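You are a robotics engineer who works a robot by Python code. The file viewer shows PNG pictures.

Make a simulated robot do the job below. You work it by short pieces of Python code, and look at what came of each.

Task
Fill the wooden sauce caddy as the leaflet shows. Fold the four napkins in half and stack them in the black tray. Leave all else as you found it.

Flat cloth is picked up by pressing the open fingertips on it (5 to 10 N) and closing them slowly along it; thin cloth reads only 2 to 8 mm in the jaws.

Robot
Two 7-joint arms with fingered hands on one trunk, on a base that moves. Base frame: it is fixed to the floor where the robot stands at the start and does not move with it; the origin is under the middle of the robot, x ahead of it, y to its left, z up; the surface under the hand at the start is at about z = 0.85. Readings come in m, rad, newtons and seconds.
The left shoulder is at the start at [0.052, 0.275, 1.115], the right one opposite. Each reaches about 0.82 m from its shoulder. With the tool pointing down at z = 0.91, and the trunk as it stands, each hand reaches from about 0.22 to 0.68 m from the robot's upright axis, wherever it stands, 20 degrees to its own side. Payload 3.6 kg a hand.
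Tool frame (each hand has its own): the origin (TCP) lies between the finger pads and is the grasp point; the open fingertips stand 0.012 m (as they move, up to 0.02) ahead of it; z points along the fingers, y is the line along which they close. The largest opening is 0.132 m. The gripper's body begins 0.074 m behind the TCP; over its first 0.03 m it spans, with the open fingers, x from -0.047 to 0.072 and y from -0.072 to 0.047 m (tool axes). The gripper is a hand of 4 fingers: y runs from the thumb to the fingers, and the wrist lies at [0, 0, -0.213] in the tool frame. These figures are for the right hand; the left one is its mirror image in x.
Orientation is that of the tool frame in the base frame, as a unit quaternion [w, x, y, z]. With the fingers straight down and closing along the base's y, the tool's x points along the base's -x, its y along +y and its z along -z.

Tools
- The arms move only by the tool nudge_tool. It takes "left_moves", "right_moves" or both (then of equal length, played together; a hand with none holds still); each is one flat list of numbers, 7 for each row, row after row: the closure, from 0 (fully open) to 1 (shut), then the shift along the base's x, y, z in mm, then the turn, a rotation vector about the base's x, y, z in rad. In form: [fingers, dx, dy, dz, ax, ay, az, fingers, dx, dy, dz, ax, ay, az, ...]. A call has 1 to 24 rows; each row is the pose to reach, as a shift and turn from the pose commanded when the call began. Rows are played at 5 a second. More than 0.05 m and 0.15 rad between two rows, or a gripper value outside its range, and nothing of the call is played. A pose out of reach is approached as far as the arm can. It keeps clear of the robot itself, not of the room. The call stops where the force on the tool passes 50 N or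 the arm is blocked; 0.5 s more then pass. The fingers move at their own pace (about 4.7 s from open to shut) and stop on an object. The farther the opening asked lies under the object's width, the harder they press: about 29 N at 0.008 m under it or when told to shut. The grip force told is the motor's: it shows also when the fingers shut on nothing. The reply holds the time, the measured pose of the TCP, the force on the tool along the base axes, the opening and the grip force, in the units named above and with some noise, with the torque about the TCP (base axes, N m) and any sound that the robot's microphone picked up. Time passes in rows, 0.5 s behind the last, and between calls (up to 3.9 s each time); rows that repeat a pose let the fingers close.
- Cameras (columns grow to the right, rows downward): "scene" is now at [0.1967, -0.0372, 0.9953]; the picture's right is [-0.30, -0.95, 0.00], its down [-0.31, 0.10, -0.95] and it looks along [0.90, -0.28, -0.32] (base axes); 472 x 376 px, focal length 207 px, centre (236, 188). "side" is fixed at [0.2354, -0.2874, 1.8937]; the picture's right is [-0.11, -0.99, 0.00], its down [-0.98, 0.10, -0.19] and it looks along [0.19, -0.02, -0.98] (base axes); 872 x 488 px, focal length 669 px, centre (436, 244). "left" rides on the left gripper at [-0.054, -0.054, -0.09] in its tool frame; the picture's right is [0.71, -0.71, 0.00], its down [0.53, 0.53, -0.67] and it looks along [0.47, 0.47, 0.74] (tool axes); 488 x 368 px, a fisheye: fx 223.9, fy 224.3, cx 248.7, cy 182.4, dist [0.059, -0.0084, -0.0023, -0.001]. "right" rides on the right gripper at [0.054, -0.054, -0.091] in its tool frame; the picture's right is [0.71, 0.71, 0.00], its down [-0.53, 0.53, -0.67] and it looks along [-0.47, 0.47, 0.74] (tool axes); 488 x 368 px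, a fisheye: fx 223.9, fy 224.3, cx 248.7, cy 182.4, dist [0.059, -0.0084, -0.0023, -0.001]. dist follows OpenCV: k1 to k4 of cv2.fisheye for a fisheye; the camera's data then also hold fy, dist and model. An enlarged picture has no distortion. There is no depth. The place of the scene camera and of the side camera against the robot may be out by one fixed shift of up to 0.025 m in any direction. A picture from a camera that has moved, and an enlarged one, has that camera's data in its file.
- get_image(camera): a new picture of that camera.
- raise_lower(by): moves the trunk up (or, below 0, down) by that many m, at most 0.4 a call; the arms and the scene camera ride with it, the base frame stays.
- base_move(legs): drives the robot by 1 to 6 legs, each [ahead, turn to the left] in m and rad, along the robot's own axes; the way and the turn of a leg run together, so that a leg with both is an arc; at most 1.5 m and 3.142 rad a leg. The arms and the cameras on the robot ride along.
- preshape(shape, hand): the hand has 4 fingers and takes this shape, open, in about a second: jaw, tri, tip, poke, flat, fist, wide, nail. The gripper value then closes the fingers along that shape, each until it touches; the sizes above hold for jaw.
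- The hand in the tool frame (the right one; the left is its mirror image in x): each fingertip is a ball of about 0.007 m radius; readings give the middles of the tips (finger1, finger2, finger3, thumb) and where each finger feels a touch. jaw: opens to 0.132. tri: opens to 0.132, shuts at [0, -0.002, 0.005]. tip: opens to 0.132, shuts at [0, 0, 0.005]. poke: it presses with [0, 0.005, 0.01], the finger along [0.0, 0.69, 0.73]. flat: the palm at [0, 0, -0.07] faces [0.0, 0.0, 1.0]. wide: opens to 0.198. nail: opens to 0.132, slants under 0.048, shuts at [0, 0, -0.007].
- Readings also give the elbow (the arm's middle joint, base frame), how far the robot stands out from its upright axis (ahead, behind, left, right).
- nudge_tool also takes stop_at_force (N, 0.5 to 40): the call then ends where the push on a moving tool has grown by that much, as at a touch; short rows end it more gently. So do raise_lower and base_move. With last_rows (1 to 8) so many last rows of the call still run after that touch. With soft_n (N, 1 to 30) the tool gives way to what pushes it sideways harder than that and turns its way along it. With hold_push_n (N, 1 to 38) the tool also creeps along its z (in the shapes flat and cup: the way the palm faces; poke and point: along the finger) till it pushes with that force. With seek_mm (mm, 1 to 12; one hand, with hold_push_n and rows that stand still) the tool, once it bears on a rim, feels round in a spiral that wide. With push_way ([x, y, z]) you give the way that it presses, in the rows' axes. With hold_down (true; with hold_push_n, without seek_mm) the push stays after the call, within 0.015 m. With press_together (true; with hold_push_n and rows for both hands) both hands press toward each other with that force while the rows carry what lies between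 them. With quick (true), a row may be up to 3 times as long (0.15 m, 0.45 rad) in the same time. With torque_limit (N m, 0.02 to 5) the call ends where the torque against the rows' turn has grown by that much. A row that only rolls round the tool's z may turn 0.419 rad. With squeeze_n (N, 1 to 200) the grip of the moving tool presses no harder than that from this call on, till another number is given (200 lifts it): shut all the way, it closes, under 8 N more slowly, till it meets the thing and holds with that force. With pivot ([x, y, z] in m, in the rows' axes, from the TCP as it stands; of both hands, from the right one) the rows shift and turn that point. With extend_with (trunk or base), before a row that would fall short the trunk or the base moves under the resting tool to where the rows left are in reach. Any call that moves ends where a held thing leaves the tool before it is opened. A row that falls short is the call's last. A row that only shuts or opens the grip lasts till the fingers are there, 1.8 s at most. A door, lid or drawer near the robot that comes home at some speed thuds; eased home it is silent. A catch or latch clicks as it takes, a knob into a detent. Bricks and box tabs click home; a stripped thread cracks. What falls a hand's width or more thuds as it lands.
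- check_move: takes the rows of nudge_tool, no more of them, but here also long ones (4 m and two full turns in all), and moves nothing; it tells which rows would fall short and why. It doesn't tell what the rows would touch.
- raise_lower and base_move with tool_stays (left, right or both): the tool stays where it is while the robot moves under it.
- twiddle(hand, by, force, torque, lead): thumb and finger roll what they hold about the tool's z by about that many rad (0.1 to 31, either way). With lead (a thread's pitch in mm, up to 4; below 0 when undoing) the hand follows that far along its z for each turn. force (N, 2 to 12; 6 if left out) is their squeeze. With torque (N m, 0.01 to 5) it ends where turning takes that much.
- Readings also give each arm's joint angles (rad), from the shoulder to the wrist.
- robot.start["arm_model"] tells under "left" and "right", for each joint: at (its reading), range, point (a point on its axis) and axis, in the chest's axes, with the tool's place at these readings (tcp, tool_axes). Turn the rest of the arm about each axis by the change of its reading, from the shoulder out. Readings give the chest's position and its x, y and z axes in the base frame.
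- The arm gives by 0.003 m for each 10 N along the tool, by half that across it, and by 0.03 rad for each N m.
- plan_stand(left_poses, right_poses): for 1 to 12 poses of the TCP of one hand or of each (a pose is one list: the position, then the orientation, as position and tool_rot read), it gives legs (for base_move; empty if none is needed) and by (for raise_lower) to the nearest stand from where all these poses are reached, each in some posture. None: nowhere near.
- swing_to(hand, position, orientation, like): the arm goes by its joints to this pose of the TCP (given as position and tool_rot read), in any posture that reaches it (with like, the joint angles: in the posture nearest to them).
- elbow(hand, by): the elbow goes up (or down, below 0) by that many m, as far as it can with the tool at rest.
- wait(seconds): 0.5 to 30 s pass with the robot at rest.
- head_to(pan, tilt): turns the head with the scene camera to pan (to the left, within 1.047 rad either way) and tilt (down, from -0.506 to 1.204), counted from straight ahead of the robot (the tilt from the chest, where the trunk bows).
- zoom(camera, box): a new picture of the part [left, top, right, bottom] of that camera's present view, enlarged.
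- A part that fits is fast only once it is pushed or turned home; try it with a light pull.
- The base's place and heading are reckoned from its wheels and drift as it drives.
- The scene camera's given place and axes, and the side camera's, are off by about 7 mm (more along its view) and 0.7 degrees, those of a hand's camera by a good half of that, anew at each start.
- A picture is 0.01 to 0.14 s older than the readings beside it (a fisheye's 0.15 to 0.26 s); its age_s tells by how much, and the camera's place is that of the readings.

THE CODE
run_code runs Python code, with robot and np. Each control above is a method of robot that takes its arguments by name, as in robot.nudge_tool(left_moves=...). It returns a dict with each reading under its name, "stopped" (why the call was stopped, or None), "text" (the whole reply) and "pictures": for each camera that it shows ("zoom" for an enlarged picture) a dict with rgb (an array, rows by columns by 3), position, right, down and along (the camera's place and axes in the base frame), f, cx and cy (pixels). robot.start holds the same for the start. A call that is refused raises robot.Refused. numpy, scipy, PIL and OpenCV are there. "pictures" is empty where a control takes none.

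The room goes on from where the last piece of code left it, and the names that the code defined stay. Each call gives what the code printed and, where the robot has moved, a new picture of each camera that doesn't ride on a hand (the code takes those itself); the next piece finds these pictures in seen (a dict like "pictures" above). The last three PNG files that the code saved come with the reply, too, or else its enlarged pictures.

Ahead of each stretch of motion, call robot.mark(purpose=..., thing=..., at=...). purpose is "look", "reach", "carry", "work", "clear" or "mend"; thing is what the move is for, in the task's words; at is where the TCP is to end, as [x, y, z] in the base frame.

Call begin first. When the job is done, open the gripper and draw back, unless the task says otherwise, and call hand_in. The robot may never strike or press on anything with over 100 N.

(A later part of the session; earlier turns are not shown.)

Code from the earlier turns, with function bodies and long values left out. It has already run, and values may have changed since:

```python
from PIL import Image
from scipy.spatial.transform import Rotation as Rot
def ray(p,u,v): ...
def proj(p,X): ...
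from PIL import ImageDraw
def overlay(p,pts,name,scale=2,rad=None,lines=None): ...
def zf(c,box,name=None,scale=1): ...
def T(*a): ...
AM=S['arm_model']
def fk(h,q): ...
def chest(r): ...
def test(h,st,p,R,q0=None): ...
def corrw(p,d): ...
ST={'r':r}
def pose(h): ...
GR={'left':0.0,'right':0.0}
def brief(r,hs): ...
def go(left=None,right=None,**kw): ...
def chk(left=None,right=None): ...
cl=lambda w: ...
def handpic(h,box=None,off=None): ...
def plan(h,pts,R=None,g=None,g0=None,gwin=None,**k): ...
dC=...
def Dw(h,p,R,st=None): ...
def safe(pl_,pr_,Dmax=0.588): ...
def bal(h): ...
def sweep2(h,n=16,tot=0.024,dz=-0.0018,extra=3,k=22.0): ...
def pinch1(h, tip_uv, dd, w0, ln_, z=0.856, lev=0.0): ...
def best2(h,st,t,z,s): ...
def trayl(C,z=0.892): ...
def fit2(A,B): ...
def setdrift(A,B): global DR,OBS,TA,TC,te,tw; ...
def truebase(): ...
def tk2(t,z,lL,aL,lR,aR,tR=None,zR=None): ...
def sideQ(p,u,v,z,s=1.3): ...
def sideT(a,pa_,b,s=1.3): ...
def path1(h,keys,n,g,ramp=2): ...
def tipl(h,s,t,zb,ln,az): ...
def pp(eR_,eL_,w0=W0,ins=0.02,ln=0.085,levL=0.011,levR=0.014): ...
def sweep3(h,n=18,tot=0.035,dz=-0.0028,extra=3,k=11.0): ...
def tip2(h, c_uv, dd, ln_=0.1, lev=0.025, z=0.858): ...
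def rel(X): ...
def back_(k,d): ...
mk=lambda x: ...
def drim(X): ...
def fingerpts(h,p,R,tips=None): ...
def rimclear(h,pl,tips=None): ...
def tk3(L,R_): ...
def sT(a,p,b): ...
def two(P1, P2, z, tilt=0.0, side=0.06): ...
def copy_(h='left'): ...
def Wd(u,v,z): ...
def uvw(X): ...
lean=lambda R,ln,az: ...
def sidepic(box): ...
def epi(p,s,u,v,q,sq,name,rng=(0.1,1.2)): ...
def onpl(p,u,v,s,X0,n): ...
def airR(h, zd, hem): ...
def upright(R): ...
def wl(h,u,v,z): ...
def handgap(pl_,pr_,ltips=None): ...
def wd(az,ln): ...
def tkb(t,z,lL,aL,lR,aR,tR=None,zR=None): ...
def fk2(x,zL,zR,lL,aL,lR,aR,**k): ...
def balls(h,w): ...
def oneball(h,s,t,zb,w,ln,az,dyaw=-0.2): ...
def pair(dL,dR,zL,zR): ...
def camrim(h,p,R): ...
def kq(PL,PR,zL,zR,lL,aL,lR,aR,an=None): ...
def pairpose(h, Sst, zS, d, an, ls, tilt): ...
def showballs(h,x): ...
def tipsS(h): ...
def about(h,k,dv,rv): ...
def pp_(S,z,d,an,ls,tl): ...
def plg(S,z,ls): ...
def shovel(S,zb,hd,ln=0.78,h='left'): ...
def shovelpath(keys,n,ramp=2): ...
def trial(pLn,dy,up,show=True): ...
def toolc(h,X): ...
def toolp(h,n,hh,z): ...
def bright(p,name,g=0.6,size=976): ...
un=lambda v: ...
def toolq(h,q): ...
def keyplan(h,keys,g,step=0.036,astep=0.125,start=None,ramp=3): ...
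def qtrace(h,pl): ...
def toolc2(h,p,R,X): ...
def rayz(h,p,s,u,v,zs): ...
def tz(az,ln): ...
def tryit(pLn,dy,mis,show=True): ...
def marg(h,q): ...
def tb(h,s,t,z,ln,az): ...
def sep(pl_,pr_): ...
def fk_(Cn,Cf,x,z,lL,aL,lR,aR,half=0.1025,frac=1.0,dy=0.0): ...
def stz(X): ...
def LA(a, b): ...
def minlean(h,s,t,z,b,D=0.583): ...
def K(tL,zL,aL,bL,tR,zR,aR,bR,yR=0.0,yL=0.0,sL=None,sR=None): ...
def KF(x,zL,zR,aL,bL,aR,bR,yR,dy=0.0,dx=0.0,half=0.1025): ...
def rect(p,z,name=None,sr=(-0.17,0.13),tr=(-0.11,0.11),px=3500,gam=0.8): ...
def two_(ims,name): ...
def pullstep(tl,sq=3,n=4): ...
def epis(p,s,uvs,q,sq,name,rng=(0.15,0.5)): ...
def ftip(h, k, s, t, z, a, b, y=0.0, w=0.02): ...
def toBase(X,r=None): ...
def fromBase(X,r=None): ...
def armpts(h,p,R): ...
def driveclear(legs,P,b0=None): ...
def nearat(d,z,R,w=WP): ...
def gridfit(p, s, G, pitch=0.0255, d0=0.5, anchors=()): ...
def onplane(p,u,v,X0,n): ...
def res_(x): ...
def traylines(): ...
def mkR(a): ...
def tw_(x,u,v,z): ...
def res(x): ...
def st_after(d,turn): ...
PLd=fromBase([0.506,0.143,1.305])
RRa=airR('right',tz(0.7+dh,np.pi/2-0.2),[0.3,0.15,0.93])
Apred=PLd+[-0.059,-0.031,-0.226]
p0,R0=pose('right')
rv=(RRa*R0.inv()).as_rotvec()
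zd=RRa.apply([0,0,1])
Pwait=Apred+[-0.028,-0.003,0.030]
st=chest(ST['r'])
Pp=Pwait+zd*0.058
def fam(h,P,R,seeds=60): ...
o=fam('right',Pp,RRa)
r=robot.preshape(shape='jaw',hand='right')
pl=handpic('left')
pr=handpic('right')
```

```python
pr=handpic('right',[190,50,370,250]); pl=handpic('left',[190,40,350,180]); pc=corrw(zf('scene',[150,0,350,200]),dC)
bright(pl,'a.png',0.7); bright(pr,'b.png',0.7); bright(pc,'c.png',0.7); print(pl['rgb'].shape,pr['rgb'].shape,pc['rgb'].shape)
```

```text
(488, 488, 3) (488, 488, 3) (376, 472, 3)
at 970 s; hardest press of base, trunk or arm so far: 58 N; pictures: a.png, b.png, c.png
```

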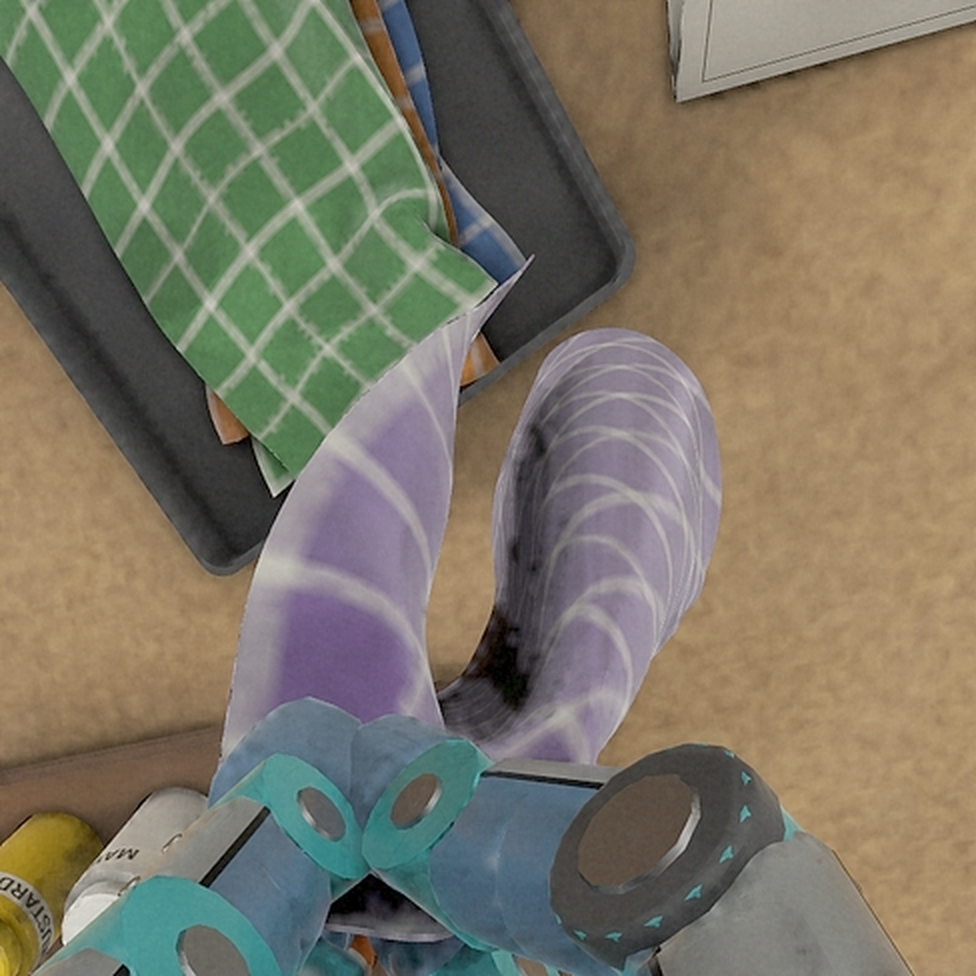

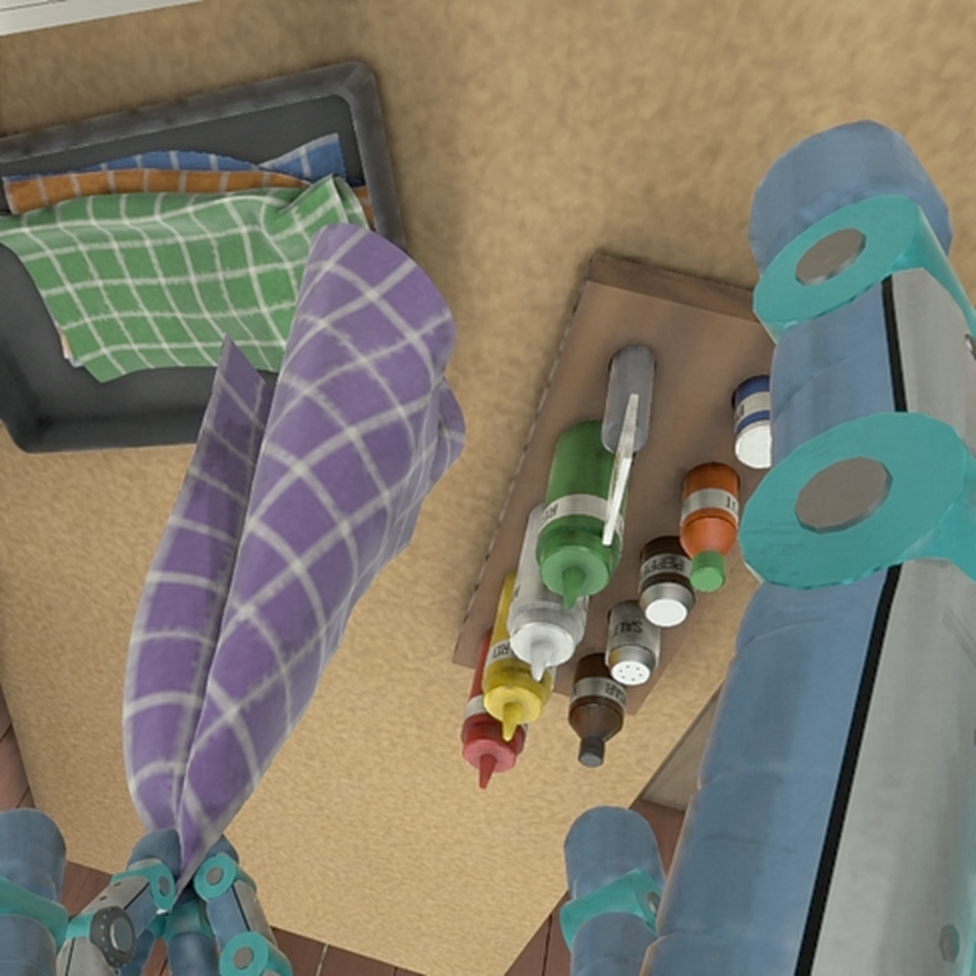

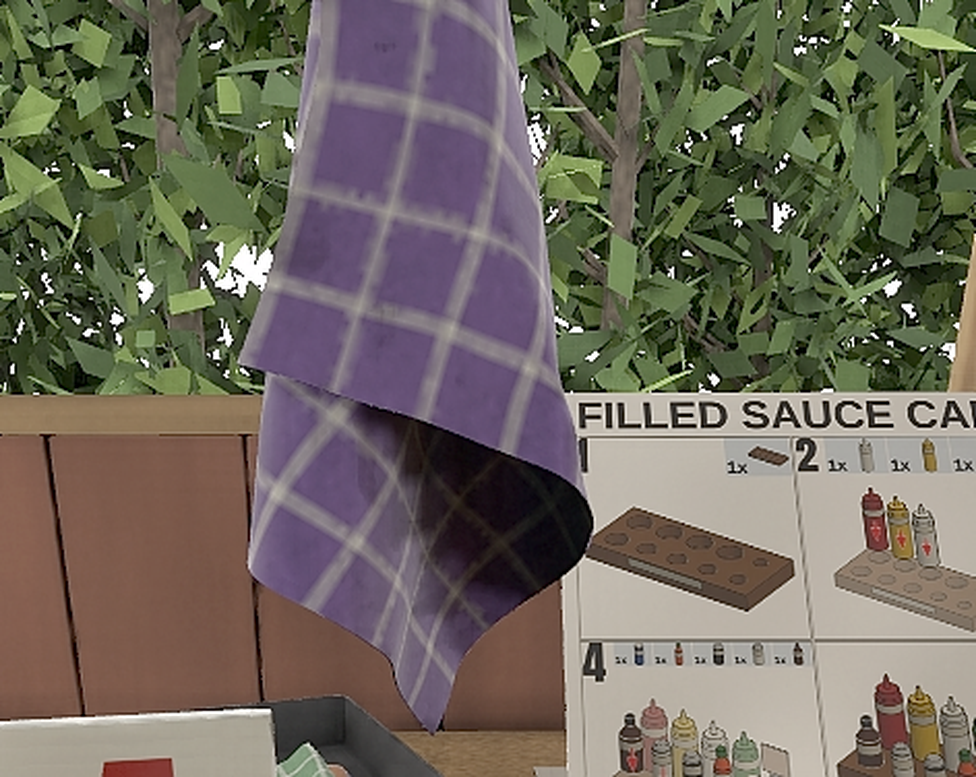

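```python
pcs=976/472
XA,e=T((pc,pcs,238,365),(pr,2,463,440)); print('A?',XA,e); epi(pc,pcs,238,365,pr,2,'a.png')
print('C',T((pl,2,533,257),(pr,2,226,337)))
for az in (0.7,0.9,1.1,1.3,1.5):
    row=[]
    for ln in (0.66,0.8,0.95,1.1):
        R=airR('left',tz(az,ln),tz(az,ln-np.pi/2)); pl_=plan('left',[PLd],R,1.0); q=qtrace('left',pl_)[-1]; row.append((q[5].round(2),q[4].round(2),(q[7]+0.3*q[8]).round(3)))
    print('L',az,[tuple(map(float,x)) for x in row])
for az in (0.3,0.5,0.7,0.9,1.1):
    row=[]
    for ln in (1.37,1.25,1.1,0.95):
        R=airR('right',tz(az,ln),[0.3,0.15,0.93]); pr_=plan('right',[Pp-0.06*tz(az,ln),Pp],R,cl(0.046)); q=qtrace('right',pr_); row.append((q[-1,1].round(2),q[:,4].min().round(2),q[:,5].min().round(2),(q[:,7]+0.3*q[:,8]).max().round(3)))
    print('R',az,[tuple(map(float,x)) for x in row])
```

```text
A? [ 0.5398 -0.2632  1.0753] [23.1 23.1]
C (array([ 0.6503, -0.3129,  1.0661]), array([0.7, 0.7]))
L 0.7 [(1.91, -1.44, 0.0), (1.9, -1.51, 0.0), (1.9, -1.59, 0.0), (1.91, -1.66, 0.0)]
L 0.9 [(1.96, -1.36, 0.0), (1.96, -1.42, 0.0), (1.96, -1.47, 0.0), (1.96, -1.53, 0.0)]
L 1.1 [(1.96, -1.14, 0.0), (1.96, -1.19, 0.0), (1.96, -1.24, 0.0), (1.96, -1.29, 0.0)]
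L 1.3 [(1.96, -0.69, 0.003), (1.96, -0.79, 0.019), (1.96, -0.9, 0.032), (1.96, -1.01, 0.045)]
L 1.5 [(1.96, -0.73, 0.125), (1.96, -0.86, 0.143), (1.96, -1.01, 0.158), (1.96, -1.16, 0.17)]
R 0.3 [(0.24, -2.81, 1.11, 0.0), (0.28, -2.67, 1.11, 0.0), (0.31, -2.46, 1.1, 0.0), (0.33, -2.21, 1.03, 0.0)]
R 0.5 [(0.36, -2.81, 1.01, 0.092), (0.41, -2.81, 1.01, 0.007), (0.42, -2.56, 0.97, 0.0), (0.42, -2.28, 0.9, 0.0)]
R 0.7 [(0.17, -2.81, 0.89, 0.047), (0.49, -2.81, 0.84, 0.004), (0.51, -2.56, 0.78, 0.0), (0.49, -2.24, 0.75, 0.0)]
R 0.9 [(0.5, -2.81, 0.58, 0.0), (0.56, -2.71, 0.55, 0.0), (0.56, -2.38, 0.56, 0.0), (0.54, -2.04, 0.6, 0.0)]
R 1.1 [(0.57, -2.54, 0.24, 0.0), (0.59, -2.27, 0.28, 0.0), (0.58, -1.91, 0.38, 0.0), (0.54, -1.67, 0.55, 0.0)]
at 970 s; hardest press of base, trunk or arm so far: 58 N; pictures: a.png
```

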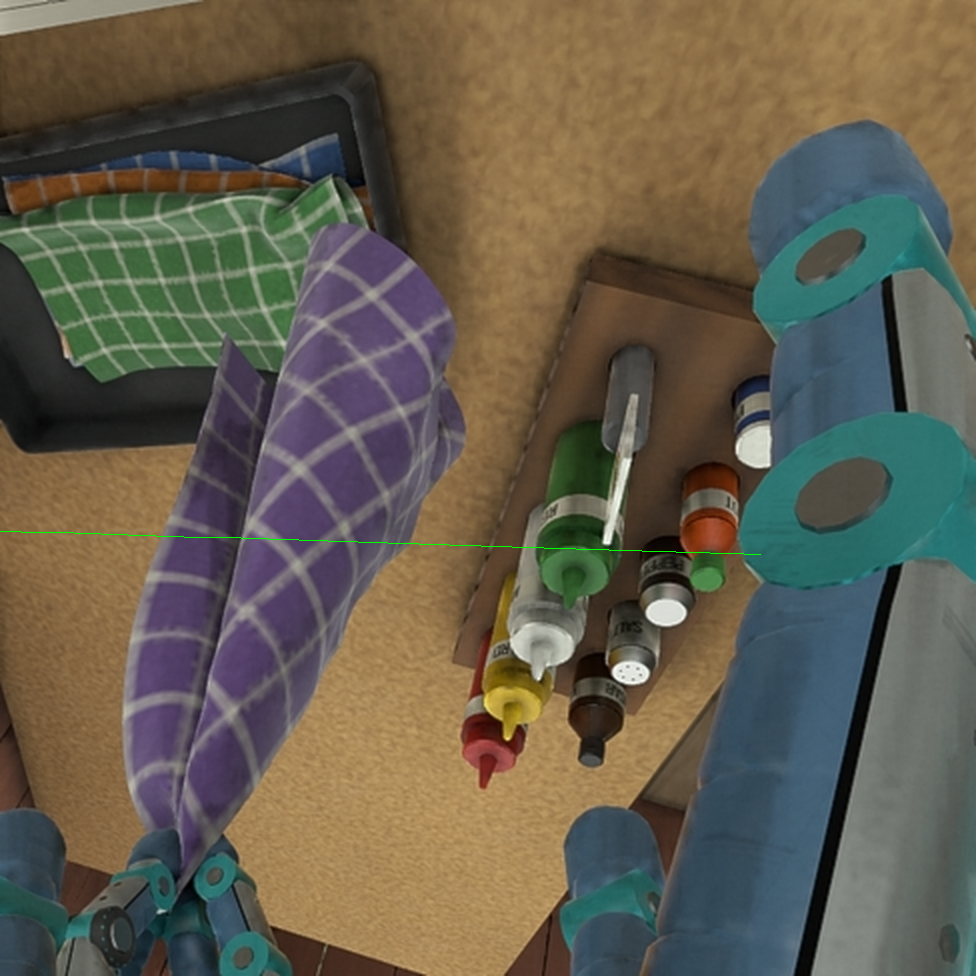

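```python
RLd=airR('left',tz(1.1,0.95),tz(1.1,0.95-np.pi/2))
RRa=airR('right',tz(0.9,1.25),[0.3,0.25,0.92]); p0,R0=pose('right'); rv=(RRa*R0.inv()).as_rotvec()
Rm=Rot.from_rotvec(rv*0.65)*R0; Pm=np.array([0.535,-0.365,1.175])
pr_=plan('right',[p0+[-0.005,0.01,-0.07],Pm],Rm,cl(0.05),step=0.024,astep=0.1); pl_=plan('left',[PLd],RLd,1.0,step=0.02,astep=0.09); n=max(len(pr_),len(pl_))
pr_=plan('right',[p0+[-0.005,0.01,-0.07],Pm],Rm,cl(0.05),n=n); pl_=plan('left',[PLd],RLd,1.0,n=n,rwin=(0.1,1))
print(n,handgap(pl_,pr_)); print(qtrace('right',pr_)[-1].round(2),qtrace('left',pl_)[-1].round(2)); print(safe(pl_,pr_)); print(uvw(Pm), Rm.apply([0,0,1]))
```

```text
12 [0.056 0.059 0.064 0.071 0.076 0.079 0.083 0.088 0.093 0.099 0.103 0.106]
[ 1.79  1.16 -1.31  2.23 -1.78  0.74  1.82  0.    0.  ] [ 2.46  0.3  -2.13  0.96 -1.24  1.96 -0.41  0.    0.  ]
left Dmax 0.56 q2min 0.3 clear [0.309 0.276 0.386 0.33 ] g 1.0 1.0
right Dmax 0.497 q2min 0.94 clear [0.205 0.169 0.286 0.31 ] g 0.62 0.62
every row is in reach
True
[ 0.552 -0.32 ] [ 0.5903  0.5445 -0.5959]
at 971 s; hardest press of base, trunk or arm so far: 58 N; pictures: scene, side
```

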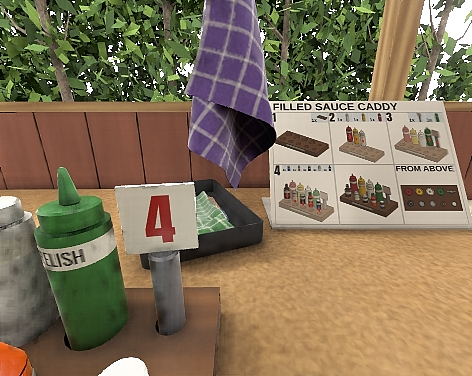

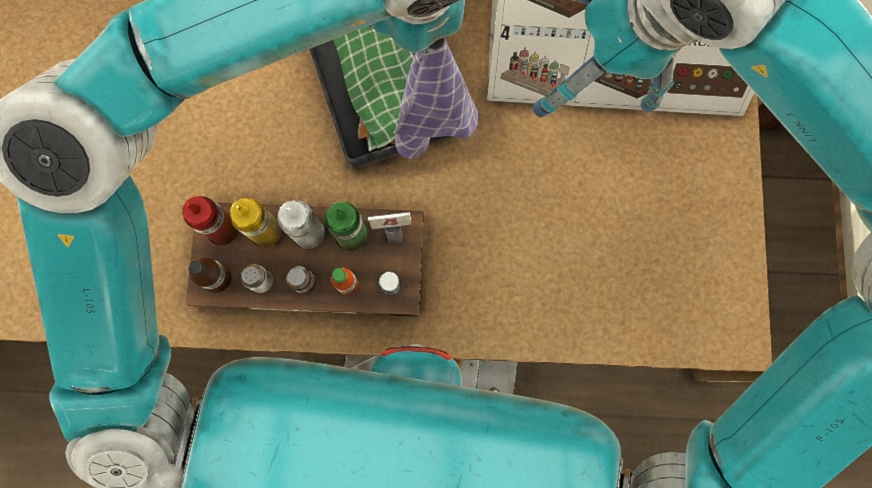

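```python
robot.mark(purpose='reach',thing='purple napkin (second corner)',at=list(Pm))
r=go(pl_,pr_)
r=robot.wait(seconds=1.0); ST['r']=r
pr=handpic('right',[160,70,340,250]); pl=handpic('left'); pc=corrw(zf('scene',[110,0,310,200]),dC)
bright(pl,'a.png',0.7); bright(pr,'b.png',0.7); bright(pc,'c.png',0.7)
```

```text
left t 973.8 pos [0.6466, -0.1935, 1.3052] zdir [ 0.366  0.725 -0.584] yaw 0.571 F [0.0, -0.1, 0.4] w 0.0 grip 25.2 q [2.461, 0.302, -2.108, 0.956, -1.25, 1.97, -0.415]
right t 973.8 pos [0.5342, -0.365, 1.1749] zdir [ 0.589  0.544 -0.598] yaw 1.096 F [-0.8, -0.1, -0.8] w 0.052 grip 0.1 q [1.785, 1.155, -1.295, 2.234, -1.777, 0.754, 1.815]
left joints allow a turn about the tool's z of: [2.618, -3.491]
right joints allow a turn about the tool's z of: [1.222, -6.109]
hardest press of base, trunk or arm so far: 58 N
stops so far: 2
at 976 s; hardest press of base, trunk or arm so far: 58 N; pictures: scene, side, a.png, b.png, c.png
```

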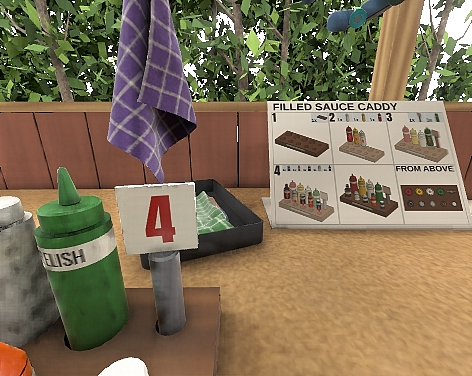

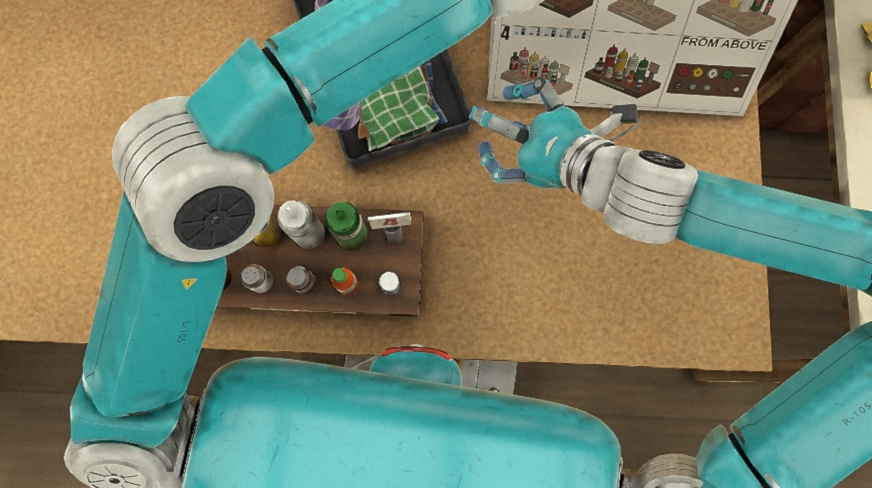

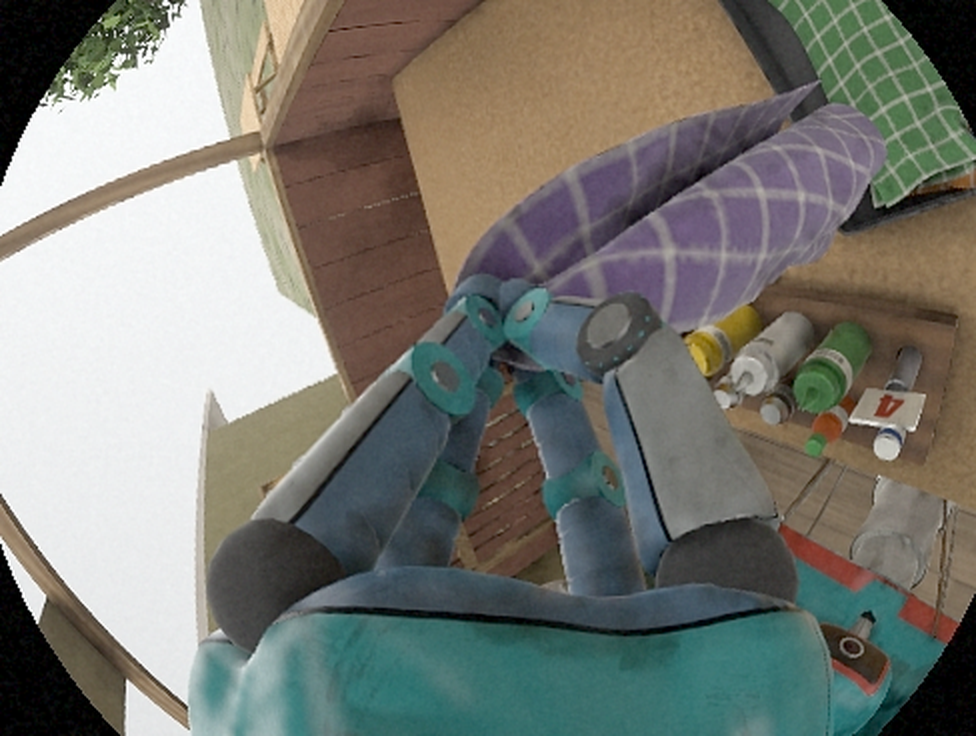

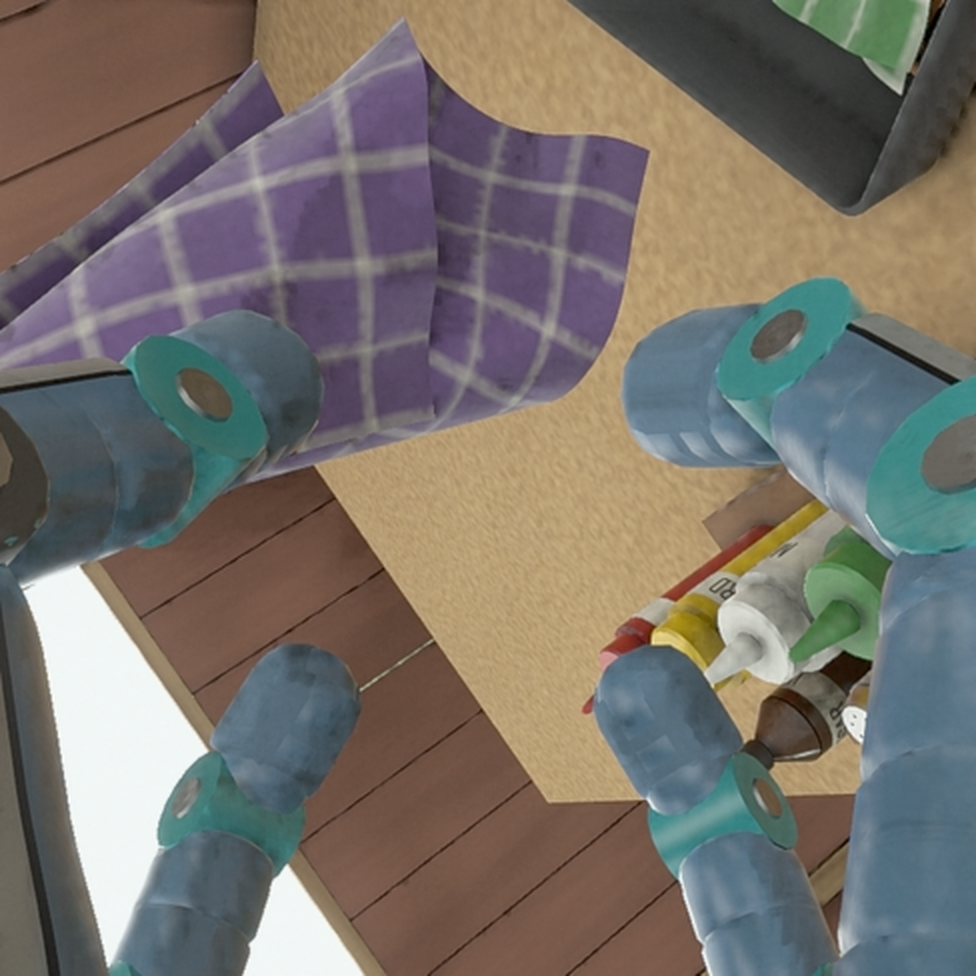

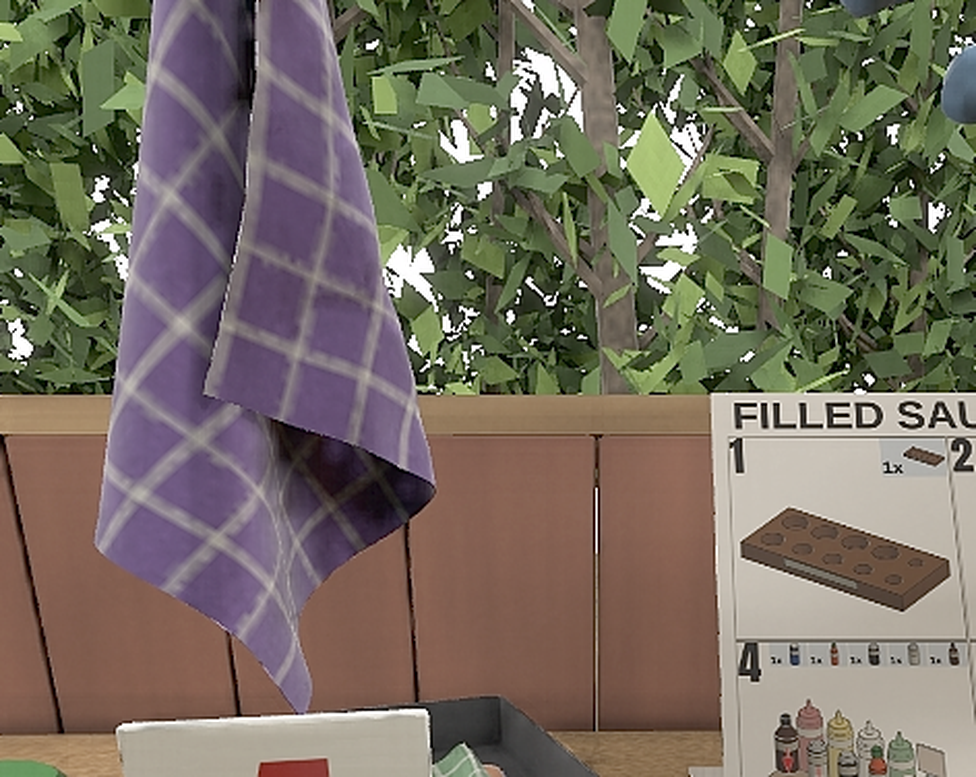

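```python
PP=[((433,415),(205,395)),((430,340),(288,420)),((436,255),(358,447)),((428,155),(405,470)),((404,20),(436,490)),((648,152),(305,712)),((368,430),(222,325)),((365,352),(300,350)),((360,268),(370,378))]
XX=[]
for a,b in PP:
    X,e=T((pr,2,*a),(pc,pcs,*b)); XX.append(X); print(X.round(3),e)
XX=np.array(XX); d=np.diff(XX[:5],axis=0); print(np.linalg.norm(d,axis=1).round(3),np.arctan2(d[:,1],d[:,0]).round(2))
print('C',T((pl,2,818,82),(pr,2,257,62)))
```

```text
[ 0.601 -0.176  1.087] [0.4 0.4]
[ 0.616 -0.197  1.082] [0.7 0.7]
[ 0.629 -0.217  1.074] [1.1 1.1]
[ 0.648 -0.232  1.066] [0.8 0.8]
[ 0.678 -0.242  1.056] [1.6 1.6]
[ 0.637 -0.186  0.971] [0.6 0.6]
[ 0.606 -0.182  1.109] [0.1 0.1]
[ 0.62  -0.203  1.103] [0.2 0.2]
[ 0.634 -0.223  1.097] [0.9 0.9]
[0.026 0.026 0.025 0.033] [-0.98 -0.99 -0.63 -0.33]
C (array([ 0.7092, -0.21  ,  1.0793]), array([1.9, 1.9]))
at 976 s; hardest press of base, trunk or arm so far: 58 N; pictures: none, as the robot has not moved
```

```python
Q=[(215,540),(128,495),(98,548),(195,440),(275,575),(180,325),(125,385)]
epis(pc,pcs,Q,pr,2,'a.png',rng=(0.3,0.45))
pl2=handpic('left',[270,20,460,190]); overlay(pl2,XX,'b.png',2)
for u,v in Q:
    o,d=ray(pc,u/pcs,v/pcs); print((u,v),[tuple((proj(pr,o+d*f)*2).round()) for f in(0.32,0.36,0.40)])
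```

```text
(215, 540) [(np.float64(519.0), np.float64(330.0)), (np.float64(450.0), np.float64(258.0)), (np.float64(386.0), np.float64(193.0))]
(128, 495) [(np.float64(482.0), np.float64(402.0)), (np.float64(413.0), np.float64(340.0)), (np.float64(351.0), np.float64(283.0))]
(98, 548) [(np.float64(521.0), np.float64(403.0)), (np.float64(458.0), np.float64(343.0)), (np.float64(401.0), np.float64(289.0))]
(195, 440) [(np.float64(439.0), np.float64(381.0)), (np.float64(361.0), np.float64(312.0)), (np.float64(290.0), np.float64(248.0))]
(275, 575) [(np.float64(556.0), np.float64(272.0)), (np.float64(487.0), np.float64(193.0)), (np.float64(423.0), np.float64(120.0))]
(180, 325) [(np.float64(356.0), np.float64(441.0)), (np.float64(269.0), np.float64(374.0)), (np.float64(188.0), np.float64(311.0))]
(125, 385) [(np.float64(404.0), np.float64(445.0)), (np.float64(326.0), np.float64(383.0)), (np.float64(255.0), np.float64(326.0))]
at 978 s; hardest press of base, trunk or arm so far: 58 N; pictures: a.png, b.png
```

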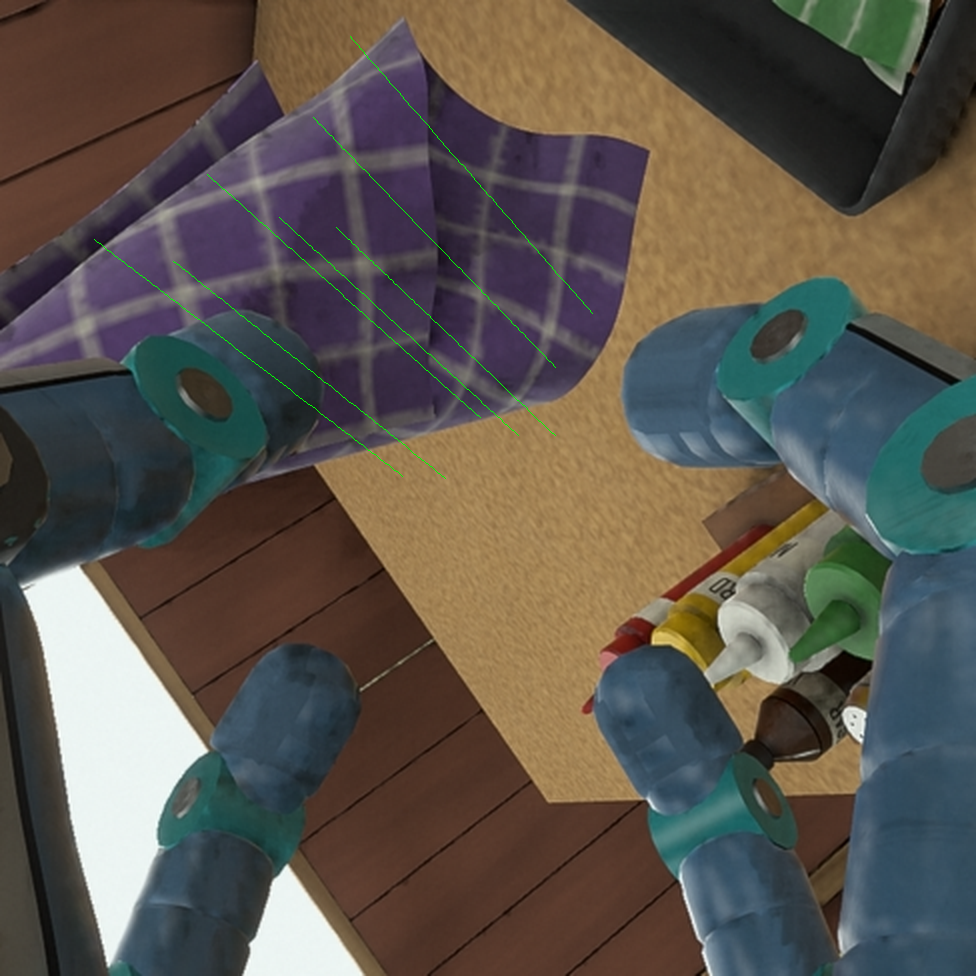

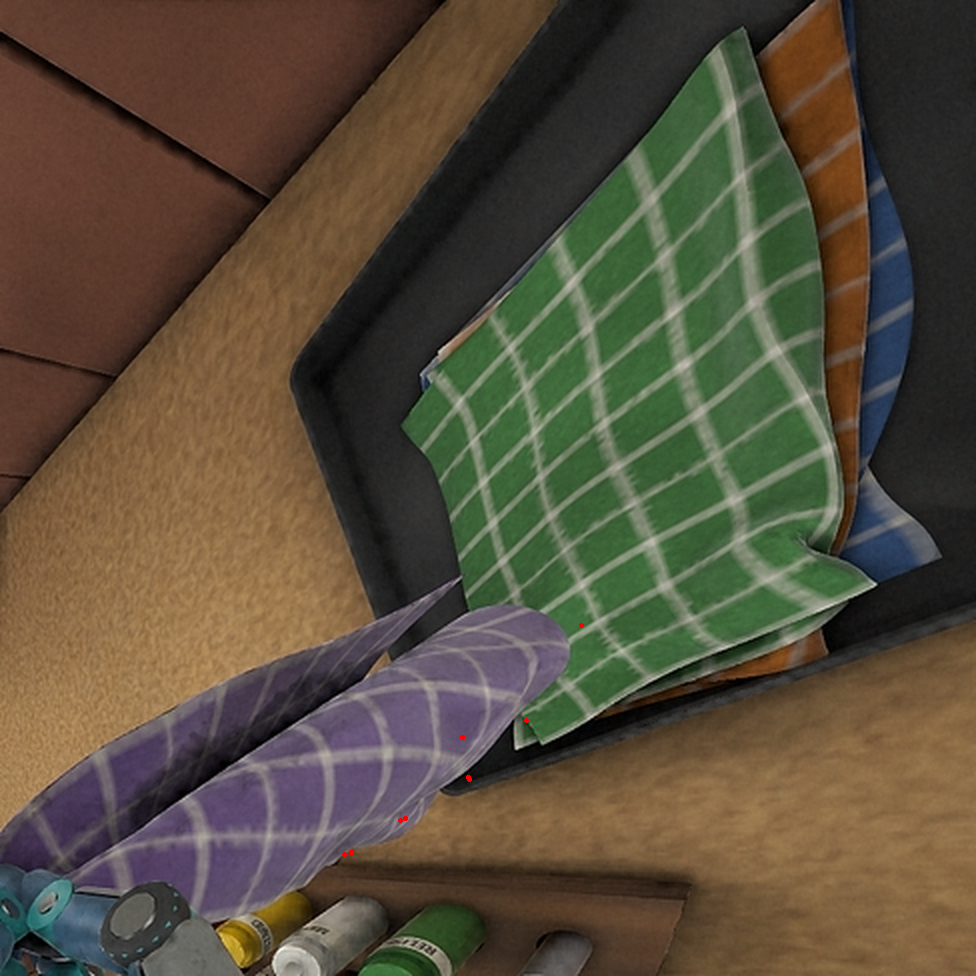

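```python
st=chest(ST['r']); PL0=pose('left')[0]; relA=XX[0]-PL0; print(relA, np.hypot(*relA[:2]))
def lastq(h,P,R):
    q=qtrace(h,plan(h,[P],R,1.0,step=0.05,astep=0.2)); return q[-1],(q[:,7]+0.3*q[:,8]).max()
for P in ([0.646,-0.193,1.305],[0.66,-0.12,1.305],[0.68,-0.05,1.305],[0.62,-0.12,1.305],[0.62,-0.25,1.305]):
    print(P)
    for lam in (0.95,0.6,0.3,0.0):
        best=None
        for phi in np.arange(0,2.4,0.15):
            R=airR('left',tz(1.1+phi,lam),tz(1.1+phi,lam-np.pi/2)); q,e=lastq('left',np.array(P),R)
            if e>0.003 or Dw('left',np.array(P),R)>0.588: break
            best=(phi,q)
        if best: print('   lam',lam,'phi',round(best[0],2),'side az',round(-0.98+best[0]-0.5*(0.95-lam)/0.95,2),best[1][:7].round(2))
```

```text
[-0.045   0.0174 -0.218 ] 0.04826525269139219
[0.646, -0.193, 1.305]
   lam 0.95 phi 0.15 side az -0.83 [ 2.49  0.12 -2.49  0.73 -0.92  1.96 -0.5 ]
   lam 0.6 phi 0.15 side az -1.01 [ 2.45  0.29 -2.28  0.7  -0.85  1.96 -0.45]
   lam 0.3 phi 0.15 side az -1.17 [ 2.38  0.47 -1.99  0.73 -0.87  1.95 -0.36]
   lam 0.0 phi 0.9 side az -0.58 [ 2.49  0.51 -2.4   0.79 -0.32  1.75  0.25]
[0.66, -0.12, 1.305]
   lam 0.95 phi 0.3 side az -0.68 [ 2.47  0.28 -2.51  0.88 -0.98  1.96 -0.42]
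   lam 0.6 phi 0.3 side az -0.86 [ 2.44  0.47 -2.28  0.85 -0.92  1.96 -0.36]
   lam 0.3 phi 0.6 side az -0.72 [ 2.42  0.5  -2.41  0.7  -0.58  1.96 -0.17]
   lam 0.0 phi 1.2 side az -0.28 [ 2.5   0.69 -2.39  0.92 -0.43  1.73  0.48]
[0.68, -0.05, 1.305]
   lam 0.95 phi 0.3 side az -0.68 [ 2.43  0.53 -2.33  1.05 -1.23  1.96 -0.37]
   lam 0.6 phi 0.45 side az -0.71 [ 2.41  0.56 -2.4   0.83 -0.92  1.96 -0.38]
   lam 0.3 phi 0.6 side az -0.72 [ 2.38  0.68 -2.29  0.76 -0.79  1.96 -0.23]
   lam 0.0 phi 1.5 side az 0.02 [ 2.49  0.78 -2.49  0.89 -0.45  1.74  0.63]
[0.62, -0.12, 1.305]
   lam 0.95 phi 0.3 side az -0.68 [ 2.58  0.36 -2.42  1.12 -0.96  1.96 -0.27]
   lam 0.6 phi 0.45 side az -0.71 [ 2.55  0.47 -2.4   0.99 -0.74  1.96 -0.19]
   lam 0.3 phi 0.75 side az -0.57 [ 2.52  0.6  -2.36  0.95 -0.56  1.92  0.1 ]
   lam 0.0 phi 1.5 side az 0.02 [ 2.66  0.73 -2.52  1.16 -0.34  1.62  0.81]
[0.62, -0.25, 1.305]
   lam 0.95 phi 0.0 side az -0.98 [ 2.52  0.04 -2.37  0.71 -0.96  1.96 -0.52]
   lam 0.6 phi 0.0 side az -1.16 [ 2.48  0.2  -2.18  0.66 -0.87  1.96 -0.49]
   lam 0.3 phi 0.0 side az -1.32 [ 2.41  0.35 -1.94  0.67 -0.86  1.95 -0.41]
   lam 0.0 phi 0.6 side az -0.88 [ 2.48  0.42 -2.29  0.73 -0.33  1.78  0.07]
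at 978 s; hardest press of base, trunk or arm so far: 58 N; pictures: none, as the robot has not moved
```

```python
import scipy.sparse as sp, scipy.sparse.linalg as spl, time
class Cloth:
    def __init__(s,N=19,L=0.255,lg=0.03,ks=60.,ksh=12.):
        s.N=N; s.L=L; h=s.h=L/(N-1); I=np.arange(N*N).reshape(N,N); s.I=I   # I[i,j]: i along hem from B, j along side from B
        E=[(I[:-1],I[1:],h,ks),(I[:,:-1],I[:,1:],h,ks),(I[:-1,:-1],I[1:,1:],h*2**.5,ksh),(I[1:,:-1],I[:-1,1:],h*2**.5,ksh)]
        s.a=np.concatenate([e[0].ravel() for e in E]); s.b=np.concatenate([e[1].ravel() for e in E]); s.l=np.concatenate([np.full(e[0].size,e[2]) for e in E]); s.k=np.concatenate([np.full(e[0].size,e[3]) for e in E])
        w=np.ones(N); w[[0,-1]]=.5; s.m=np.outer(w,w).ravel()*h*h
        D2=sp.diags([1,-2,1],[0,1,2],(N-2,N)); D1=sp.diags([-1,1],[0,1],(N-1,N)); Wd_=sp.diags(np.sqrt(w))
        A=sp.vstack([sp.kron(D2,Wd_),sp.kron(Wd_,D2),2**.5*sp.kron(D1,D1)]); s.Kb=(A.T@A/h**2*lg**3).tocsr()
        s.U=np.stack(np.meshgrid(np.arange(N)*h,np.arange(N)*h,indexing='ij'),-1).reshape(-1,2)
        s.pin=np.array([0.018,0.024]); s.fx=np.where(np.linalg.norm(s.U-s.pin,axis=1)<0.0135)[0]
        n=len(s.a); s.Dm=sp.csr_matrix((np.r_[np.ones(n),-np.ones(n)],(np.r_[np.arange(n),np.arange(n)],np.r_[s.a,s.b])),shape=(n,N*N))
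        s.kp=np.zeros(N*N); s.kp[s.fx]=300.
    def tgt(s,P,R,tw=0.35):
        z=R.apply([0,0,1]); e=R.apply(HEML); sd=np.cos(tw)*z+np.sin(tw)*e; hm=np.cos(tw)*e-np.sin(tw)*z; d=s.U-s.pin
        return P+R.apply([0,0,0.008])+d[:,:1]*hm+d[:,1:]*sd
    def en(s,X,Tg):
        d=s.Dm@X; l=np.linalg.norm(d,axis=1); KX=s.Kb@X; r=X-Tg
        E=.5*(s.k*(l-s.l)**2).sum()+.5*(X*KX).sum()+s.m@X[:,2]+.5*(s.kp[:,None]*r*r).sum()
        G=s.Dm.T@((s.k*(l-s.l)/l)[:,None]*d)+KX+s.kp[:,None]*r; G[:,2]+=s.m; return E,G,d,l
    def solve(s,X,Tg,it=60):
        n=len(X); D3=sp.kron(s.Dm,sp.eye(3)).tocsr(); H0=sp.kron(s.Kb+sp.diags(s.kp),sp.eye(3)); mu=1e-3
        for k in range(it):
            E,G,d,l=s.en(X,Tg); u=d/l[:,None]; uu=u[:,:,None]*u[:,None,:]
            B=s.k[:,None,None]*(uu+np.maximum(1-s.l/l,0)[:,None,None]*(np.eye(3)-uu)); Hb=sp.bsr_matrix((B,np.arange(len(l)),np.arange(len(l)+1)))
            lu=spl.splu((D3.T@Hb@D3+H0+mu*sp.eye(3*n)).tocsc()); dx=-lu.solve(G.ravel()).reshape(-1,3); al=min(1,0.02/np.abs(dx).max())
            while al>1e-4:
                Y=X+al*dx
                for _ in range(2):
                    d2=s.Dm@Y; l2=np.linalg.norm(d2,axis=1); c=l2-(l+al*((s.Dm@dx)*u).sum(1)); Y=Y-lu.solve((s.Dm.T@((s.k*c)[:,None]*u)).ravel()).reshape(-1,3)
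                if s.en(Y,Tg)[0]<E: break
                al*=.5
            mv=np.abs(Y-X).max(); X=Y
            if mv<3e-5: break
        return X
Rn=pose('left')[1]; HEML=RLd.inv().apply(tz(1.1,0.95-np.pi/2)); print(HEML)
def init(c,P,R):
    r=np.linalg.norm(c.U,axis=1); th=np.arctan2(c.U[:,1],c.U[:,0])/(np.pi/2)
    S0=np.array([[-0.045,0.017],[-0.017,-0.024],[0.02,-0.048],[0.025,-0.025],[-0.005,0.005],[-0.028,0.04],[-0.005,0.05],[0.03,0.02],[0.063,-0.017]])
    xy_=np.c_[np.interp(th,np.linspace(0,1,9),S0[:,0]),np.interp(th,np.linspace(0,1,9),S0[:,1])]*(r/0.255)[:,None]
    return P+np.c_[xy_,0.03-r*0.97]
def rep(c,X):
    G=X.reshape(c.N,c.N,3); A=G[-1,0]; sd=G[-1,3]-A; hm=G[-3,0]-A
    return 'A %s side az %.2f el %.2f hem %s C %s D %s'%((A-PL0).round(3),np.arctan2(sd[1],sd[0]),np.arcsin(un(sd)[2]),un(hm).round(2),(G[0,-1]-PL0).round(3),(G[-1,-1]-PL0).round(3))
print('obs A',relA.round(3),'C',(np.array([0.7092,-0.21,1.0793])-PL0).round(3),'D',(XX[5]-PL0).round(3))
CS={}
for lg in (0.02,0.028,0.036):
    t0=time.time(); c=Cloth(lg=lg); X=c.solve(init(c,PL0,Rn),c.tgt(PL0,Rn),150); CS[lg]=(c,X); print(lg,rep(c,X),round(time.time()-t0,1))
```

```text
[ 0.7071 -0.7071  0.    ]
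obs A [-0.045  0.017 -0.218] C [ 0.063 -0.017 -0.226] D [-0.009  0.007 -0.334]
0.02 A [-0.071 -0.01  -0.21 ] side az -1.03 el -0.22 hem [ 0.2  -0.13  0.97] C [ 0.073  0.065 -0.21 ] D [ 0.025 -0.019 -0.334] 2.8
0.028 A [-0.083  0.084 -0.194] side az -1.58 el -0.42 hem [ 0.18 -0.41  0.9 ] C [ 0.     0.121 -0.202] D [ 0.013 -0.059 -0.331] 2.6
0.036 A [-0.153  0.022 -0.171] side az -0.81 el -0.60 hem [ 0.57 -0.2   0.8 ] C [ 0.041  0.137 -0.191] D [ 0.011 -0.05  -0.333] 2.5
at 978 s; hardest press of base, trunk or arm so far: 58 N; pictures: none, as the robot has not moved
```

```python
def draw(Xs,c,name,P=None,labels=None,size=320):
    im=Image.new('RGB',(size*min(4,len(Xs)),size*((len(Xs)+3)//4)),'white'); d=ImageDraw.Draw(im)
    for k,X in enumerate(Xs):
        G=X.reshape(c.N,c.N,3)-(PL0 if P is None else P); ox,oy=size*(k%4)+size/2,size*(k//4)+size/2; f=lambda L:[(ox-p[1]*1100,oy-p[0]*1100) for p in L]
        for i in range(0,c.N,3): d.line(f(G[i]),fill=(215,215,215)); d.line(f(G[:,i]),fill=(215,215,215))
        d.line(f(G[:,0]),fill='red',width=2); d.line(f(G[-1]),fill='orange',width=3); d.line(f(G[0]),fill='blue',width=2); d.line(f(G[:,-1]),fill='green',width=3)
        if labels: d.text((ox-size/2+4,oy-size/2+4),labels[k],fill='black')
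        d.rectangle([ox-size/2,oy-size/2,ox+size/2,oy+size/2],outline='black')
    im.save(name)
Xs=[];lab=[]
for lg,ksh,tw0 in ((0.012,12,0.35),(0.015,12,0.35),(0.018,12,0.35),(0.015,1,0.35),(0.018,1,0.35),(0.015,0.2,0.35),(0.018,0.2,0.35),(0.015,12,0.1)):
    c=Cloth(lg=lg,ksh=ksh); X=c.solve(init(c,PL0,Rn),c.tgt(PL0,Rn,tw0),200); Xs.append(X); lab.append(str((lg,ksh,tw0))); print(lg,ksh,rep(c,X))
draw(Xs,c,'a.png',labels=lab)
```

```text
0.012 12 A [-0.036 -0.018 -0.218] side az -1.05 el -0.13 hem [ 0.09 -0.09  0.99] C [ 0.041  0.004 -0.227] D [ 0.005 -0.005 -0.335]
0.015 12 A [-0.047 -0.024 -0.215] side az -0.92 el -0.15 hem [ 0.13 -0.09  0.99] C [ 0.051  0.011 -0.226] D [ 0.006 -0.006 -0.335]
0.018 12 A [-0.063 -0.007 -0.212] side az -1.08 el -0.20 hem [ 0.16 -0.14  0.98] C [ 0.069  0.051 -0.213] D [ 0.023 -0.015 -0.334]
0.015 1 A [-0.04  -0.011 -0.221] side az -0.89 el -0.20 hem [ 0.18 -0.11  0.98] C [ 0.061  0.014 -0.221] D [ 0.001 -0.    -0.349]
0.018 1 A [ 0.033 -0.089 -0.21 ] side az 0.79 el -0.29 hem [0.07 0.32 0.95] C [ 0.063 -0.016 -0.222] D [-0.037 -0.006 -0.349]
0.015 0.2 A [ 0.003 -0.047 -0.223] side az 0.29 el -0.27 hem [0.21 0.2  0.96] C [ 0.055 -0.015 -0.22 ] D [-0.018 -0.009 -0.382]
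0.018 0.2 A [-0.043 -0.028 -0.218] side az -0.62 el -0.35 hem [ 0.37 -0.04  0.93] C [ 0.057 -0.004 -0.221] D [-0.005  0.003 -0.381]
0.015 12 A [-0.059 -0.015 -0.219] side az -1.00 el -0.17 hem [ 0.14 -0.1   0.98] C [ 0.051 -0.015 -0.218] D [-0.016  0.018 -0.336]
at 978 s; hardest press of base, trunk or arm so far: 58 N; pictures: a.png
```

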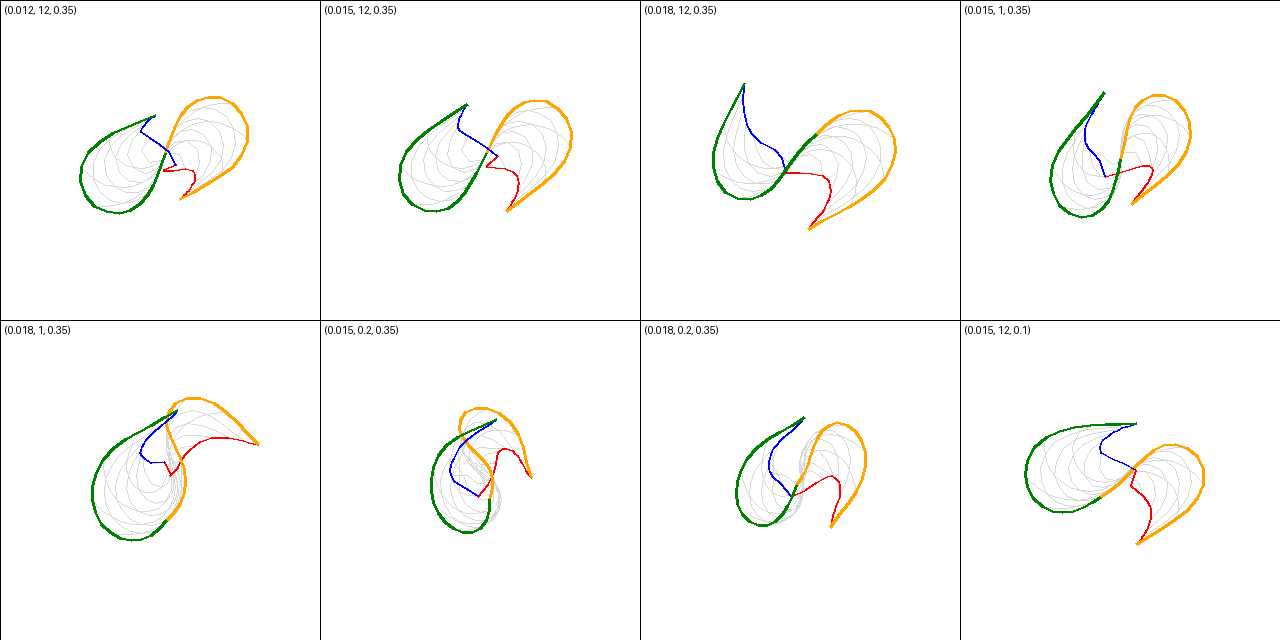

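```python
def sim(c,X,Ra,Rb,tw0=0.25,step=0.15,it=25):
    rv=(Rb*Ra.inv()).as_rotvec(); n=max(1,int(np.ceil(np.linalg.norm(rv)/step)))
    for i in range(1,n+1): X=c.solve(X,c.tgt(PL0,Rot.from_rotvec(rv*i/n)*Ra,tw0),it)
    return c.solve(X,c.tgt(PL0,Rb,tw0),150)
c=Cloth(lg=0.0145,ksh=8); X0=c.solve(init(c,PL0,Rn),c.tgt(PL0,Rn,0.25),300); print(rep(c,X0))
Xs=[];lab=[]
for nm,f in (('roll',lambda a:Rn*Rot.from_rotvec([0,0,-a])),('tiltF1',lambda a:Rot.from_rotvec(np.array([np.sin(-0.47),-np.cos(-0.47),0])*a)*Rn)):
    X=X0; Rp=Rn
    for a in (0.5,1.0,1.5,2.0):
        X=sim(c,X,Rp,f(a)); Rp=f(a); Xs.append(X); lab.append('%s %.1f'%(nm,a)); q,e=lastq('left',PL0,Rp); print(lab[-1],rep(c,X),round(e,3),q[4:7].round(2))
draw(Xs,c,'a.png',labels=lab)
```

```text
A [-0.049 -0.014 -0.218] side az -1.04 el -0.15 hem [ 0.12 -0.11  0.99] C [ 0.052 -0.001 -0.223] D [-0.002  0.    -0.336]
roll 0.5 A [-0.034  0.039 -0.225] side az -1.60 el -0.18 hem [ 0.02 -0.18  0.98] C [ 0.046  0.052 -0.222] D [ 0.046 -0.021 -0.333] 0.0 [-1.2   1.94  0.07]
roll 1.0 A [-0.049  0.027 -0.221] side az -1.08 el -0.21 hem [ 0.14 -0.16  0.98] C [ 0.017  0.065 -0.224] D [ 0.069 -0.012 -0.329] 0.0 [-1.16  1.92  0.56]
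roll 1.5 A [-0.068  0.018 -0.212] side az -0.69 el -0.28 hem [ 0.24 -0.15  0.96] C [ 0.024  0.067 -0.219] D [ 0.074 -0.011 -0.325] 0.0 [-1.11  1.89  1.05]
roll 2.0 A [-0.085 -0.019 -0.204] side az 0.70 el -0.29 hem [0.3  0.07 0.95] C [ 0.022  0.081 -0.212] D [ 0.075 -0.025 -0.319] 0.0 [-1.06  1.86  1.53]
tiltF1 0.5 A [-0.03   0.032 -0.227] side az -1.66 el -0.13 hem [ 0.02 -0.13  0.99] C [ 0.06   0.028 -0.22 ] D [ 0.035 -0.019 -0.334] 0.0 [-1.34  1.69  0.17]
tiltF1 1.0 A [-0.034  0.013 -0.224] side az -1.24 el -0.12 hem [ 0.07 -0.1   0.99] C [ 0.037  0.043 -0.224] D [ 0.057 -0.012 -0.328] 0.0 [-1.54  1.53  0.77]
tiltF1 1.5 A [-0.02  -0.027 -0.22 ] side az -0.39 el -0.07 hem [0.07 0.   1.  ] C [-0.04  0.02 -0.22] D [ 0.037  0.037 -0.321] 0.0 [-1.76  1.53  1.41]
tiltF1 2.0 A [ 0.002 -0.036 -0.215] side az 0.11 el -0.02 hem [0.02 0.04 1.  ] C [-0.048 -0.011 -0.212] D [ 0.006  0.042 -0.314] 0.0 [-1.9   1.71  1.98]
at 978 s; hardest press of base, trunk or arm so far: 58 N; pictures: a.png
```

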